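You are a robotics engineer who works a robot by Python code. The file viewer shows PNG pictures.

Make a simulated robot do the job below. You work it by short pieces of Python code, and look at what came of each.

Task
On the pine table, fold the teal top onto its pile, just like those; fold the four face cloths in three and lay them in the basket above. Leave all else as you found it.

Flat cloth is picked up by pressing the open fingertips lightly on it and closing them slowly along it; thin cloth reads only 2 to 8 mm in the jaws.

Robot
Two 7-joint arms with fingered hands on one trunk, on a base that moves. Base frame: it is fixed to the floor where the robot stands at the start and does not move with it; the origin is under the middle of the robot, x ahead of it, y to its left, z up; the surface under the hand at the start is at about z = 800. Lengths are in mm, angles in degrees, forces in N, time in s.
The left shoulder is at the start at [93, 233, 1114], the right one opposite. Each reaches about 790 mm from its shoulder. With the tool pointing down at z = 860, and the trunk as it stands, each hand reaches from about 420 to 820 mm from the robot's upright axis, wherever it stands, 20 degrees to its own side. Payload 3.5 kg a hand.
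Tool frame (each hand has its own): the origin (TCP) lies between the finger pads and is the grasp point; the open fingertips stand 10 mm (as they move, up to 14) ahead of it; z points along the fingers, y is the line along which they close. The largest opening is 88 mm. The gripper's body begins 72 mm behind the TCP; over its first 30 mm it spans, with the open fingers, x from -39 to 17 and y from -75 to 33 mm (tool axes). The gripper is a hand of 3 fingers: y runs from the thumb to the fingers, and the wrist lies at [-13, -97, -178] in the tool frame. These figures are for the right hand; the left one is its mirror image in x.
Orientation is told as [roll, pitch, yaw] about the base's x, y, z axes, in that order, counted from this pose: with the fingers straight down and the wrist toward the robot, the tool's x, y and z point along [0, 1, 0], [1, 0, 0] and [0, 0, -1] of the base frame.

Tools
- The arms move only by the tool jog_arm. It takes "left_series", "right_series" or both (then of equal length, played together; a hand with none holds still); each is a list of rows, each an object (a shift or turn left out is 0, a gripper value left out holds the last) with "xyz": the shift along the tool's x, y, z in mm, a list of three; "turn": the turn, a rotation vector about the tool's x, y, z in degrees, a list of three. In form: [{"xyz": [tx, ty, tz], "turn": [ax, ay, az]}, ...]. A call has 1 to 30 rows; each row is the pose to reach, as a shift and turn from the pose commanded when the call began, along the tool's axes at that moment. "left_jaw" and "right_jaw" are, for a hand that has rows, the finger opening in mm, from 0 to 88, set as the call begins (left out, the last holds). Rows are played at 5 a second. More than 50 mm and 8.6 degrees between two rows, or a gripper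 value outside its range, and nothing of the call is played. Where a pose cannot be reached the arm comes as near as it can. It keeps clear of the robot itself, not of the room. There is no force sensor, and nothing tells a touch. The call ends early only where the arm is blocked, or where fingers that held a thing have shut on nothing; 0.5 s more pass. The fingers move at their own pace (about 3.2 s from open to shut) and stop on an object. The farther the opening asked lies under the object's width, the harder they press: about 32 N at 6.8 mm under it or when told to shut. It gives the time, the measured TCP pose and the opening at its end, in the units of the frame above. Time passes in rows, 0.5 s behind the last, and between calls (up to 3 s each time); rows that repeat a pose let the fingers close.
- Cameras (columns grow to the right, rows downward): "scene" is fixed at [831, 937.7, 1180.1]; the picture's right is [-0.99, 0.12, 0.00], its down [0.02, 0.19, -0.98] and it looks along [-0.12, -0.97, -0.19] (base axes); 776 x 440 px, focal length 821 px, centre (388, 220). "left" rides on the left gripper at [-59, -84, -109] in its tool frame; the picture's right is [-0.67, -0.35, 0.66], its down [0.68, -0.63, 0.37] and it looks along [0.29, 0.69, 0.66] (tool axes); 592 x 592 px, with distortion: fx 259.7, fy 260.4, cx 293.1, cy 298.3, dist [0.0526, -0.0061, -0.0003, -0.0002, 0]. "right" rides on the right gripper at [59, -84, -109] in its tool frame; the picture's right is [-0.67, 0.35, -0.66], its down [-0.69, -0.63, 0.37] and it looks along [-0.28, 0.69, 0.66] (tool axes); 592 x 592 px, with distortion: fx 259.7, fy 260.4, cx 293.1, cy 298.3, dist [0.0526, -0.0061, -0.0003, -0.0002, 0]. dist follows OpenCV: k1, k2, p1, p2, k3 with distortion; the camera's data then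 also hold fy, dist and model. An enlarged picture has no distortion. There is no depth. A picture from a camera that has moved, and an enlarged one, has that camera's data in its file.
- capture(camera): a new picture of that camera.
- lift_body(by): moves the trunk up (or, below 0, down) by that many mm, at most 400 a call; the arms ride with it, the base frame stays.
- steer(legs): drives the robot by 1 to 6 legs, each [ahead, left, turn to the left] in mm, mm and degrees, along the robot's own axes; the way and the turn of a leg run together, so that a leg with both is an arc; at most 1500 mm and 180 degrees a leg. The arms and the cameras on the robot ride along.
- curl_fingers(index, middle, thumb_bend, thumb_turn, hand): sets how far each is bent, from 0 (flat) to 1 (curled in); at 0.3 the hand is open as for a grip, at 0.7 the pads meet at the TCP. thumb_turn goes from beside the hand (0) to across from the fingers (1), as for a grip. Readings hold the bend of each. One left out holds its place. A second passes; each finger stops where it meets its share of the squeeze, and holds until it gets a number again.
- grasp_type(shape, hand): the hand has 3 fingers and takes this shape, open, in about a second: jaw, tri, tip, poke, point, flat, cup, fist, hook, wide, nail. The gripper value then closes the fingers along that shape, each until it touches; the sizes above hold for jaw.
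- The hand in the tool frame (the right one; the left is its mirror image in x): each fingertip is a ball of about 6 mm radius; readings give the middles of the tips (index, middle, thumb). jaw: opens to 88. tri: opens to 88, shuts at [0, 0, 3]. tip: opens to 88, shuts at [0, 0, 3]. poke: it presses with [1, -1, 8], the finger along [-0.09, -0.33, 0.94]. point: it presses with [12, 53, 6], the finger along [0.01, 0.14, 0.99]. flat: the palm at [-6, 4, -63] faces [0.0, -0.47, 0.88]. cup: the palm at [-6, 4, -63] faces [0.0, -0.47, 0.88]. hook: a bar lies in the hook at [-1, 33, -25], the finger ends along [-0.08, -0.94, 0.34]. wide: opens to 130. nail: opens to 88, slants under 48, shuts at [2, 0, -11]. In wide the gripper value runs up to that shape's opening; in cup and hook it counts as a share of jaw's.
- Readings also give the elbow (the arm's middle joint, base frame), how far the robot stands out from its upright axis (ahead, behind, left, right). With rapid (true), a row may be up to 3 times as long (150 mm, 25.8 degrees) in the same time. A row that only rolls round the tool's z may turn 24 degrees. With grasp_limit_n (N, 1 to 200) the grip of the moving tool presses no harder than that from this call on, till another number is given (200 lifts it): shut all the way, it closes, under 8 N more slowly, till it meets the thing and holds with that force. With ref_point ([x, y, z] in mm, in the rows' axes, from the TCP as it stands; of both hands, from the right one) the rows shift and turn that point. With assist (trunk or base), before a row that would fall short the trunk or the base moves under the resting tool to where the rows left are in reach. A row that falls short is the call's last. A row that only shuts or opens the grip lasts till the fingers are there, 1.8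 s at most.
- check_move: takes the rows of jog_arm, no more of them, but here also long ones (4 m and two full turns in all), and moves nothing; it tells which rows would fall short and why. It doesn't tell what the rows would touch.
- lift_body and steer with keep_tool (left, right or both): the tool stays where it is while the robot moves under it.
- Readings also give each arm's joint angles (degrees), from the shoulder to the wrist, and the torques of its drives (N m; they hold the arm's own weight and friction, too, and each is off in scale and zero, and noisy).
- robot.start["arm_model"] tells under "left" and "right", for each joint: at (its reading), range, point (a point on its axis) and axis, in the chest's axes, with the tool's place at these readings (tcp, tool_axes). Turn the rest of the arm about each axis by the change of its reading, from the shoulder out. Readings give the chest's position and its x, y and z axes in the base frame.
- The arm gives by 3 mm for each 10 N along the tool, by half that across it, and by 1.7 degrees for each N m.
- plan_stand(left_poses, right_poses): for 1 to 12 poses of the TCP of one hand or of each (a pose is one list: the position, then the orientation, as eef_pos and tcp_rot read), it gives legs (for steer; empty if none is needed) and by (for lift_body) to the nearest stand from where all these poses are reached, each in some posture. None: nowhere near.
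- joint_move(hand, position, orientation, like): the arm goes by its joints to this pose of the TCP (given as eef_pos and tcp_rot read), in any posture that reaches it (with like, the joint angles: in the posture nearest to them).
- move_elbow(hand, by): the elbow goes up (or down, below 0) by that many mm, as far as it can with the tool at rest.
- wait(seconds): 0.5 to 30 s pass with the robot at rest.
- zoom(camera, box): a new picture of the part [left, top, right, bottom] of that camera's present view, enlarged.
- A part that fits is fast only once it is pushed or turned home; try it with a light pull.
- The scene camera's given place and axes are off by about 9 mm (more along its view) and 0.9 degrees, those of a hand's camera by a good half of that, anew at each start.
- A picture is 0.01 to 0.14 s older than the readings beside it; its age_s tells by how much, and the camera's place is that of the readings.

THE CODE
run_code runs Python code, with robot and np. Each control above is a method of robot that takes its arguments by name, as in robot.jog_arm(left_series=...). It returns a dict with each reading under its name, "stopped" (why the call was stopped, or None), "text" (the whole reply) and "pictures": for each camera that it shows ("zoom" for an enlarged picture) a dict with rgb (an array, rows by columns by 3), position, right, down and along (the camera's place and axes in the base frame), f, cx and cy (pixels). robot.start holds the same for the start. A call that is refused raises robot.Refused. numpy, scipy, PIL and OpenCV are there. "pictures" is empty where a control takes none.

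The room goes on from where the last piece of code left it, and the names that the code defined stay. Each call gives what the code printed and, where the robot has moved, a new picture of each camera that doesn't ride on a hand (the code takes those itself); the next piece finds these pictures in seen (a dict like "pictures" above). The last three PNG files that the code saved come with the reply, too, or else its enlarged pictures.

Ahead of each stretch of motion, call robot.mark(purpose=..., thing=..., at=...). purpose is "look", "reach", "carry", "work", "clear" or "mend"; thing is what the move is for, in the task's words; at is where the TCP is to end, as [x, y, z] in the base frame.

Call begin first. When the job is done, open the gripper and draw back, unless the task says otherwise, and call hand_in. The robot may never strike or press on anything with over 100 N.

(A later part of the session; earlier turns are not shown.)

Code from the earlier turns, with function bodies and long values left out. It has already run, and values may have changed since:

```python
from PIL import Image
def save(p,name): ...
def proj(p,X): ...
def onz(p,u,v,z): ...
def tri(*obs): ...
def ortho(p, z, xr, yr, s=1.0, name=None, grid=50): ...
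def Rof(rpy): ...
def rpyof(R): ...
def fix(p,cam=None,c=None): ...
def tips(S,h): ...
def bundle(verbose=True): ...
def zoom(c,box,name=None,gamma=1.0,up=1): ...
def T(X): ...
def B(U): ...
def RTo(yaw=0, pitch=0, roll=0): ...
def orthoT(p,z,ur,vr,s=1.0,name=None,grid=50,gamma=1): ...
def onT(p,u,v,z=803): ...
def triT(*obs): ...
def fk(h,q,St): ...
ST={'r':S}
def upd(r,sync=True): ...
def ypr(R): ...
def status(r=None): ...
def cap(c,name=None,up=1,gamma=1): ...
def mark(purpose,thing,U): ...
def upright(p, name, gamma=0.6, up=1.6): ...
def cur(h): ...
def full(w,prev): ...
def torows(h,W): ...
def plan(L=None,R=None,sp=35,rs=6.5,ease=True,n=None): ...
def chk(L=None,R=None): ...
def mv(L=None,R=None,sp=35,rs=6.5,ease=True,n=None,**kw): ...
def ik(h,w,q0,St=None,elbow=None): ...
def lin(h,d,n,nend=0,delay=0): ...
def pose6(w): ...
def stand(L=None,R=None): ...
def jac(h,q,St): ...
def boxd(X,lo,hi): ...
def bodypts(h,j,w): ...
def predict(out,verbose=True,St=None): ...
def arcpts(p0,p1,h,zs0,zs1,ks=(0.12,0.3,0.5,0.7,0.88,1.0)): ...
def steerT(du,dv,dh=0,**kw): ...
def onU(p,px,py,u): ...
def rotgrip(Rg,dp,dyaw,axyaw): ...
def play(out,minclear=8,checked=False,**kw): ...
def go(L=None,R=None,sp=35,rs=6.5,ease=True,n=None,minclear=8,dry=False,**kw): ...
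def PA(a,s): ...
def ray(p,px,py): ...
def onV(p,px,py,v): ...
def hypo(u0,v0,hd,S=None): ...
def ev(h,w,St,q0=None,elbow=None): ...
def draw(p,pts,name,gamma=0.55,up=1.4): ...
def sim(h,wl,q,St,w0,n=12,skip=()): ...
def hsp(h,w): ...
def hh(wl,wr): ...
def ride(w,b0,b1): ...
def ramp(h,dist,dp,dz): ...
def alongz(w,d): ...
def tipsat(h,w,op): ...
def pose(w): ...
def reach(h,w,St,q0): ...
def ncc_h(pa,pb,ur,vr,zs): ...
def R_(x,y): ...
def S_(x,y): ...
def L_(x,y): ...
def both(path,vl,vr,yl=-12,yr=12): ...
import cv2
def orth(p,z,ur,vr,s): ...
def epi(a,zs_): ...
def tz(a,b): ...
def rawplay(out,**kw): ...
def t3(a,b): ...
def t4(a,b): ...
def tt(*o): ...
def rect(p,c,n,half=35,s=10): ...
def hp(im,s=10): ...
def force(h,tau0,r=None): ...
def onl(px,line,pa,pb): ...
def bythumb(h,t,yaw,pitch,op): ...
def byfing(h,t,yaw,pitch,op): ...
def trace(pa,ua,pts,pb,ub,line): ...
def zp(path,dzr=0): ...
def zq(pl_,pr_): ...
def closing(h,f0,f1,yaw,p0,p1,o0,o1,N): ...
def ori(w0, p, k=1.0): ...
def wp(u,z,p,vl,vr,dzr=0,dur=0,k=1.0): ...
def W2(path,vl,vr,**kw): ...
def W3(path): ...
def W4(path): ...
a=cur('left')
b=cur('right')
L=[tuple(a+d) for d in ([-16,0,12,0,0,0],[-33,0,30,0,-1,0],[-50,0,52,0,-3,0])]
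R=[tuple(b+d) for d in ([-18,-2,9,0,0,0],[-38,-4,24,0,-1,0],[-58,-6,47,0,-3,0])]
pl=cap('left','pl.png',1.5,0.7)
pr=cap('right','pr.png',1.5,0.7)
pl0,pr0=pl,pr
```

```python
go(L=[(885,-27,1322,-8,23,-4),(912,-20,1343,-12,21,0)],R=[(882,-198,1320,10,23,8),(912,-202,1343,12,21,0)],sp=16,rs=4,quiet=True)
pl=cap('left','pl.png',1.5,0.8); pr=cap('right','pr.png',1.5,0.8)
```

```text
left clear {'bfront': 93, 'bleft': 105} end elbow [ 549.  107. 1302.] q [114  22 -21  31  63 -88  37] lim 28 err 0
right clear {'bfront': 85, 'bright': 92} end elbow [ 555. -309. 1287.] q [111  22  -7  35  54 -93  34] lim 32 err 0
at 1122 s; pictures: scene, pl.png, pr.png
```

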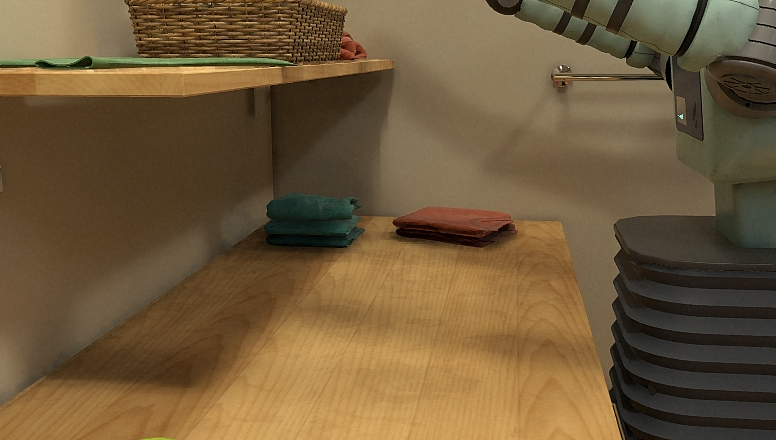

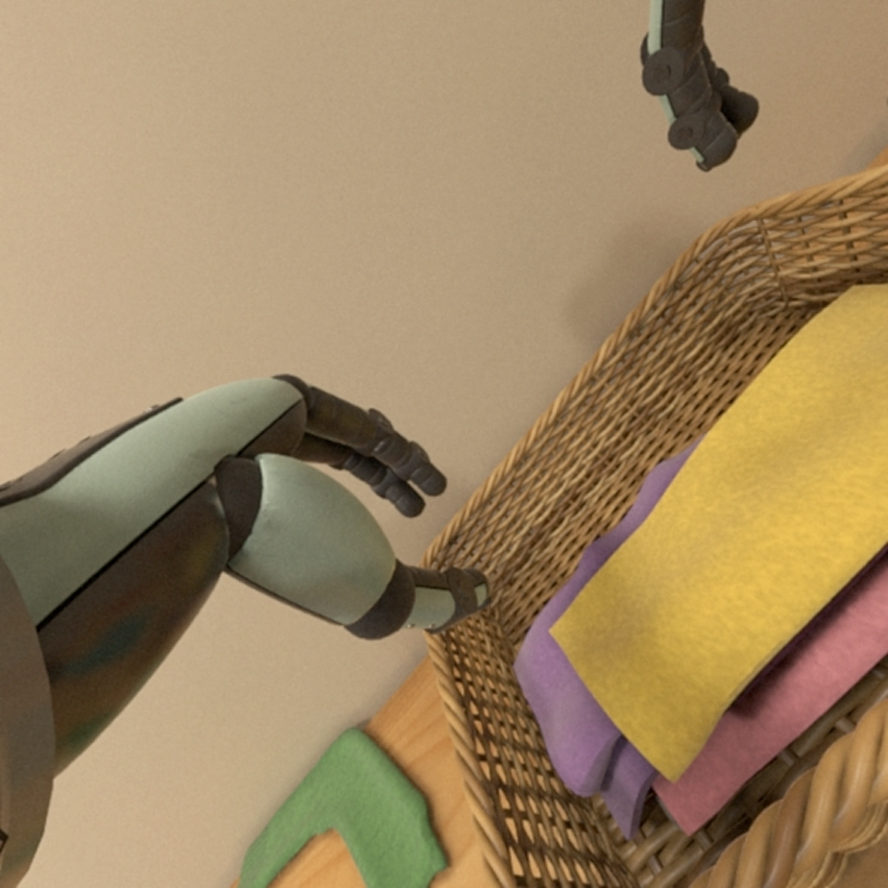

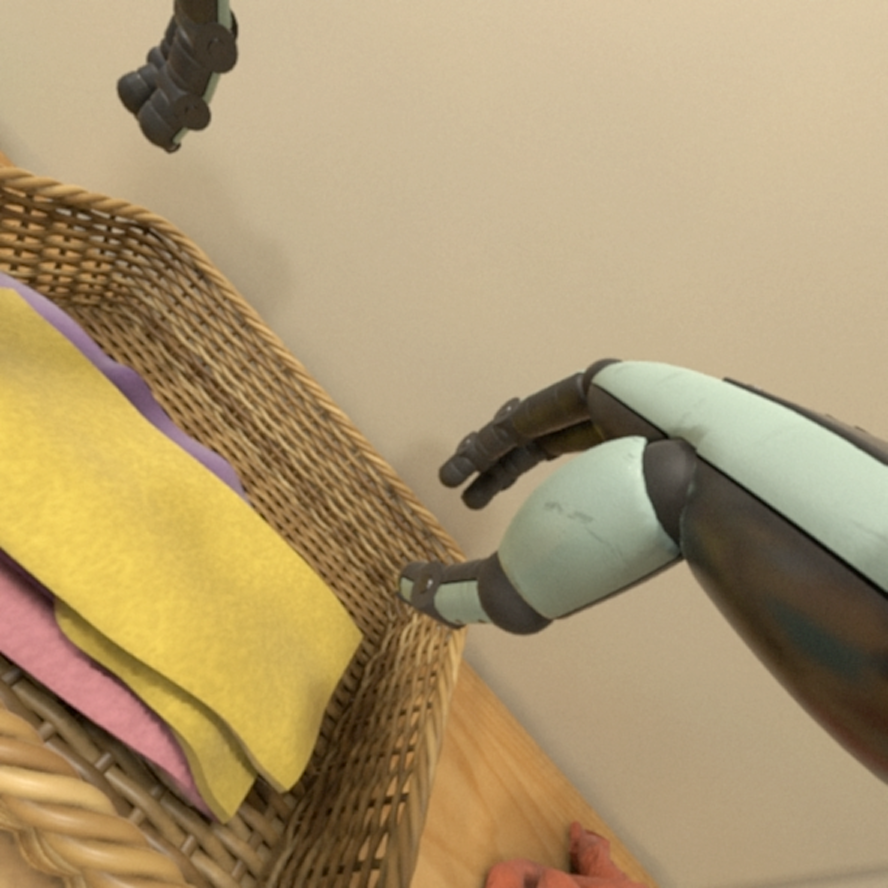

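```python
print('Y near-left',tt((pl,672,782),(pl0,485,677),(pr0,2,360)))
print('Y far-left',tt((pl,550,630),(pr,14,289)))
print('Y far-right',tt((pl,853,286),(pr,362,634)))
print('Y near-right',tt((pr,283,792),(pr0,474,689)))
print('Y2',tt((pr,224,822),(pr0,444,696)))
print('P hem corner',tt((pl,630,838),(pl0,457,730)),'P crease end',tt((pl,585,796),(pl0,436,708)))
print('P far-left',[onT(pl,515/1.5,665/1.5,z) for z in (1195,1210,1225)])
trace(pl,1.5,[(590,545),(620,522),(655,467),(700,437)],pr,1.5,[(0,272),(60,310),(110,357),(130,366),(165,415),(235,468),(247,495)])
print('yellow far edge');trace(pl,1.5,[(600,570),(650,515),(700,440),(760,375)],pr,1.5,[(14,289),(100,370),(180,445),(250,503),(320,575),(362,634)])
print('yellow near edge');trace(pl,1.5,[(800,630),(850,582),(885,547)],pr,1.5,[(0,548),(55,598),(130,655),(200,700),(245,755)])
z1=zoom('left',[320,380,530,590],'z1.png',0.65,1.4)
z2=zoom('right',[0,350,240,590],'z2.png',0.65,1.4)
orthoT(pl,1228,(830,1080),(-300,70),2.0,'o1.png')
```

```text
Y near-left (array([ 862.2,   -5.6, 1233.2]), array([0.5, 0.3, 0.4]))
Y far-left (array([ 936.9,   -0.5, 1237.5]), array([0.4, 0.4]))
Y far-right (array([ 958. , -242.6, 1224.6]), array([0.9, 0.9]))
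Y near-right (array([ 882.4, -248.8, 1218.3]), array([0.2, 0.2]))
Y2 (array([ 860.5, -232.1, 1227. ]), array([1.1, 1.1]))
P hem corner (array([ 869.7,   26.5, 1211.4]), array([1.9, 1.9])) P crease end (array([ 892.5,   39.7, 1205.2]), array([0.9, 0.9]))
P far-left [array([ 975.3,   47.3, 1195. ]), array([ 962.2,   40.3, 1210. ]), array([ 949.2,   33.3, 1225. ])]
(590, 545) [ 950.8  -49.3 1241.4] 0.0
(620, 522) [ 911.7  -66.7 1278.2] 0.0
(655, 467) [ 965.8 -108.8 1229.2] 0.2
(700, 437) [ 869.2  -95.7 1323.1] 0.0
yellow far edge
(600, 570) [ 906.   -45.5 1274.5] 0.0
(650, 515) [ 881.3  -72.6 1303.1] 0.0
(700, 440) [ 936.9 -125.1 1249.4] 0.2
(760, 375) [ 897.7 -138.1 1292.1] 0.2
yellow near edge
(800, 630) [ 903.2  -84.3 1153.7] 1.0
(850, 582) [ 875.3 -103.6 1214.6] 1.2
(885, 547) [ 862.6 -112.5 1242.6] 1.0
at 1122 s; pictures: z1.png, z2.png, o1.png
```

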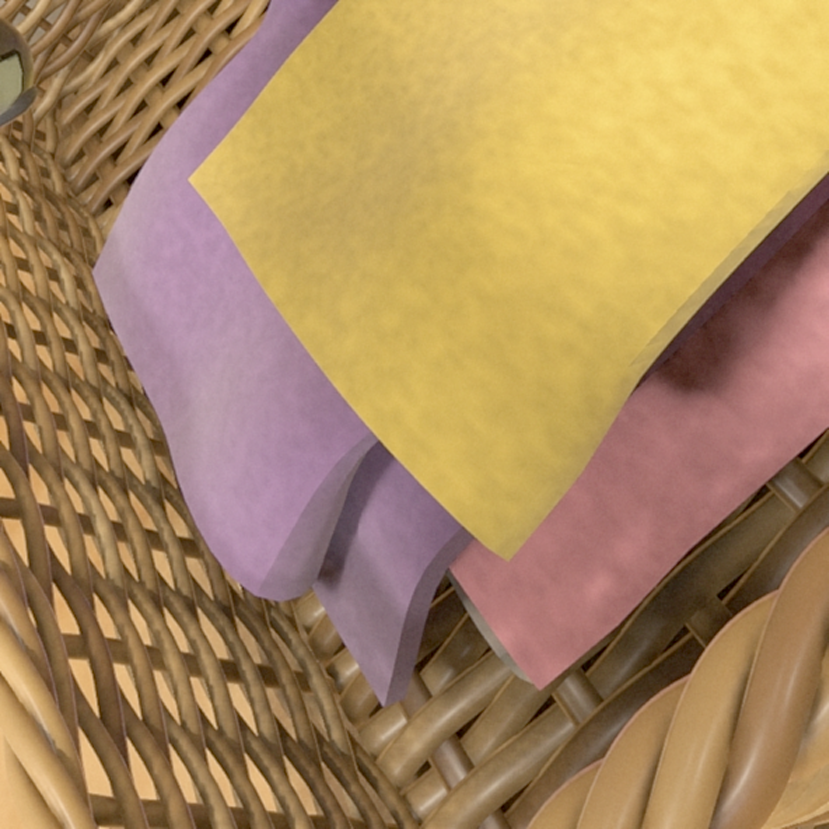

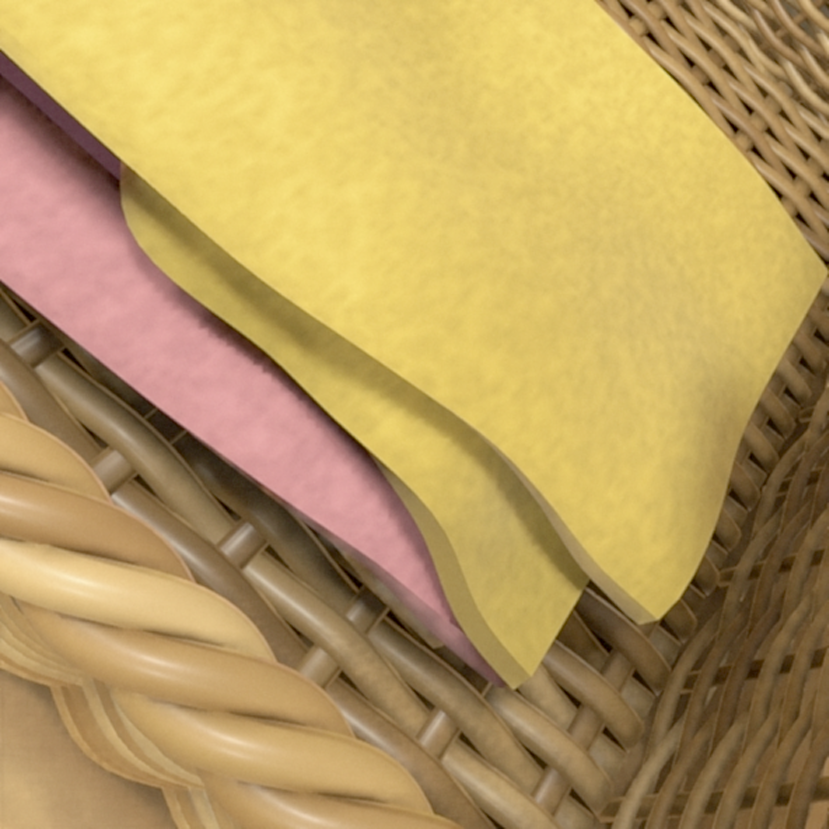

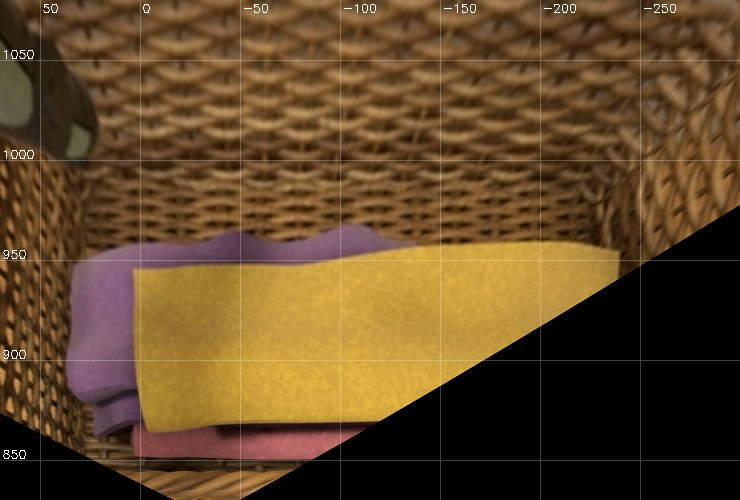

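```python
mark('clear','face cloths in the basket',[690,-100,1010])
L=[(790,10,1320,-12,26,0),(725,45,1200,-12,24,0),(700,70,1020,-12,20,0)]
R=[(790,-215,1320,10,26,0),(725,-245,1200,4,24,0),(700,-265,1020,0,20,0)]
go(L=L,R=R,sp=34,rs=5,lj=88,rj=88,quiet=True)
status()
pl=cap('left','pl.png',1.5,0.8); pr=cap('right','pr.png',1.5,0.8); ps=cap('scene')
s0=robot.start['pictures']['scene']['rgb']
Image.fromarray(cv2.resize(np.vstack([s0,ps['rgb']]),None,fx=1.4,fy=1.4,interpolation=cv2.INTER_CUBIC)).save('cmp.png')
```

```text
left clear {'shelf': 90, 'table': 90, 'bfront': 87, 'bleft': 87} end elbow [431. 288. 961.] q [  36   35  -14  132   59 -110   68] lim 12 err 0
right clear {'shelf': 89, 'table': 67, 'rust': 61, 'bfront': 86, 'bright': 90} end elbow [ 437. -430.  938.] q [  37   24  -15  132   51 -125   77] lim -2 err 0
t 1126.2 stopped None base [203.1 -98.6] 0.1 chest [ 211.5  -98.2 1166.2] bow 7.0 travel [-243.0, 212.0] out [560.0, 260.0, 470.0, 460.0]
  left [ 701.1   70.  1019.8] [-11.9  20.2   0.1] w 82.4 elbow [431.8 298.7 971. ] q [  37   38  -16  132   59 -108   70]
  right [ 700.1 -264.7 1019.7] [ 0.2 20.2  0.1] w 82.1 elbow [ 448.2 -482.4  977. ] q [  41   36  -22  132   56 -122   89]
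at 1126 s; pictures: scene, pl.png, pr.png, cmp.png
```

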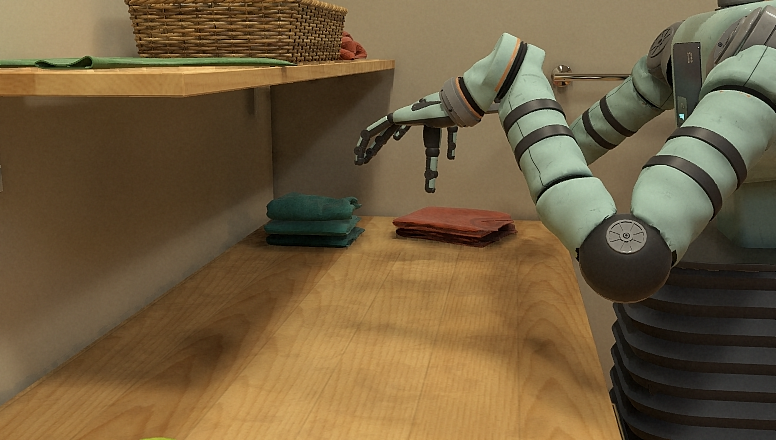

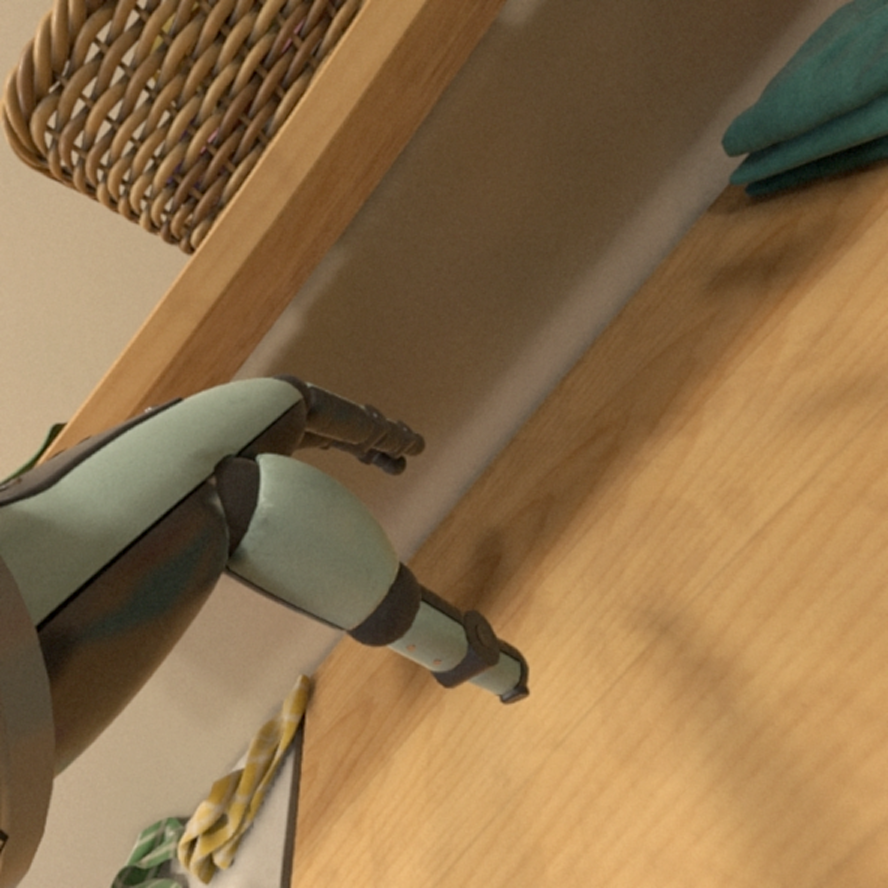

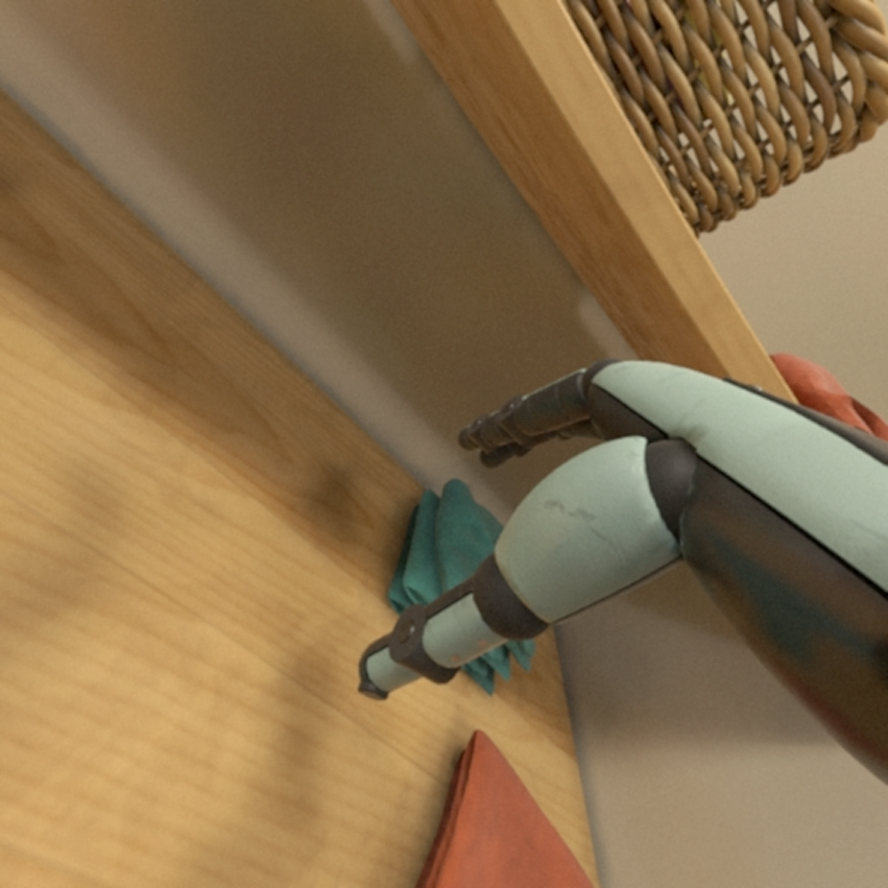

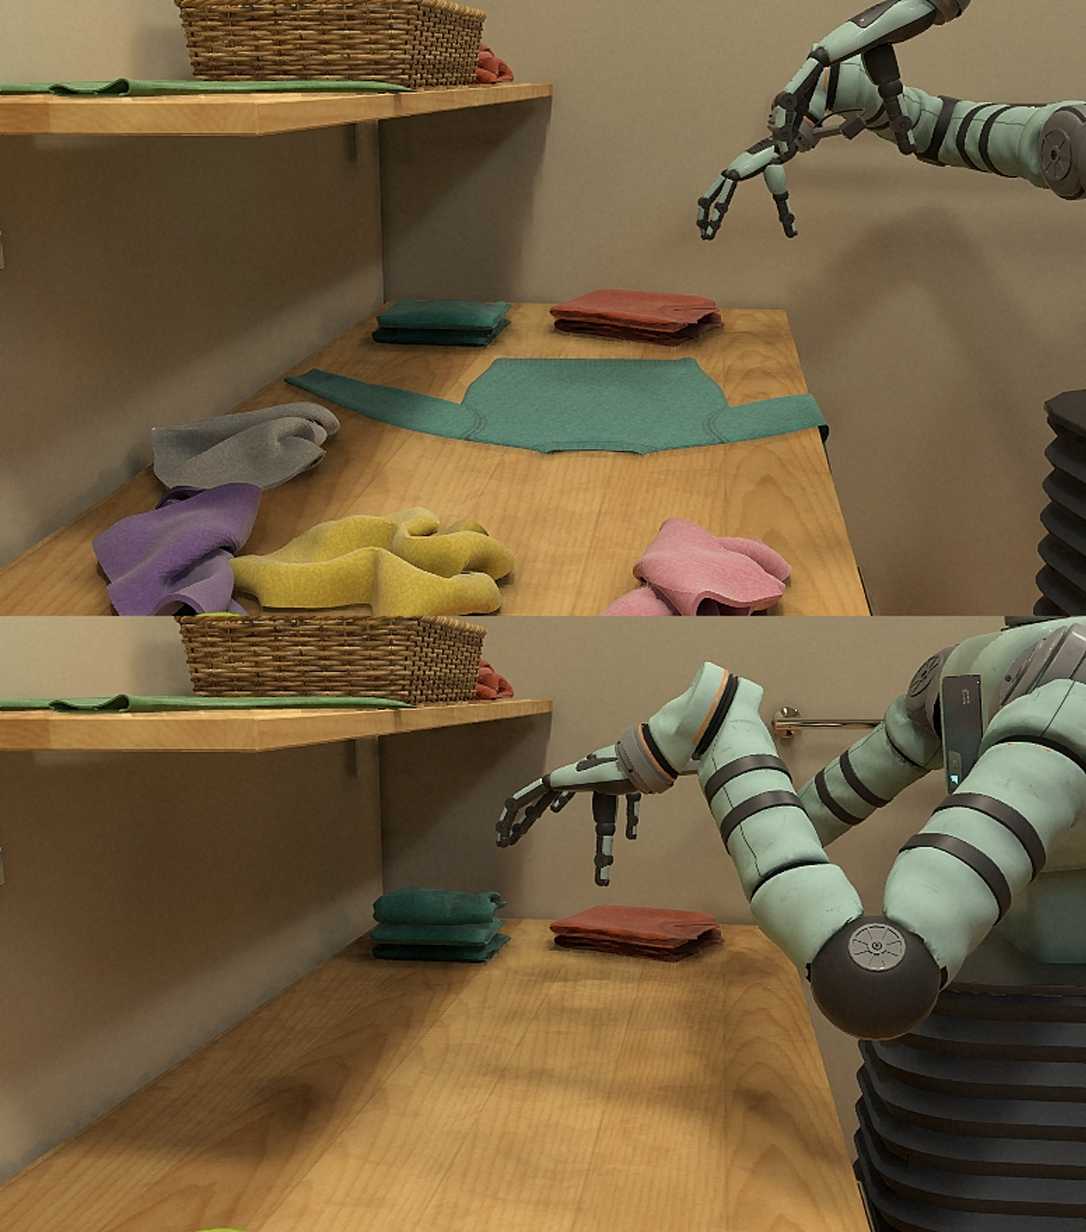

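```python
za=zoom('scene',[245,175,385,260],'za.png',0.6,1.4)
d=np.abs(ps['rgb'].astype(float)-s0.astype(float)).mean(2)
for nm,(x0,y0,x1,y1) in dict(basket=(130,0,345,60),green=(0,55,290,72),orange=(342,30,370,62),rust=(392,205,518,248)).items():
    a=cv2.cvtColor(s0[y0:y1,x0:x1],cv2.COLOR_RGB2GRAY).astype(np.float32);b=cv2.cvtColor(ps['rgb'][y0:y1,x0:x1],cv2.COLOR_RGB2GRAY).astype(np.float32)
    print(nm,np.round(cv2.phaseCorrelate(a,b)[0],2))
```

```text
basket [-0. -0.]
green [0. 0.]
orange [-0. -0.]
rust [0.  0.5]
at 1126 s; pictures: za.png
```

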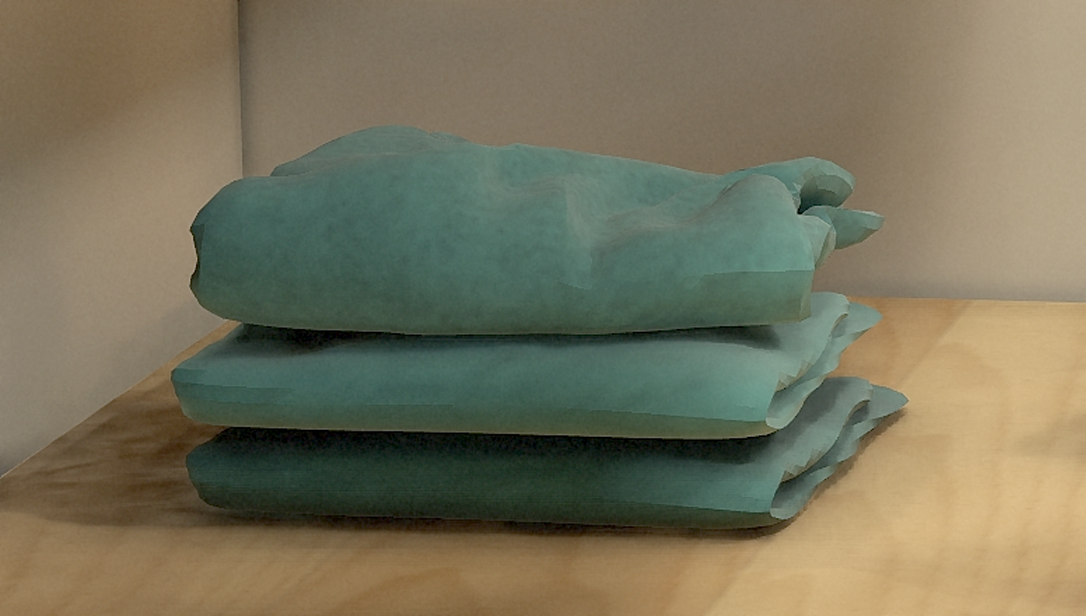

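Request:
hand_in()

```text
Handed in.
```

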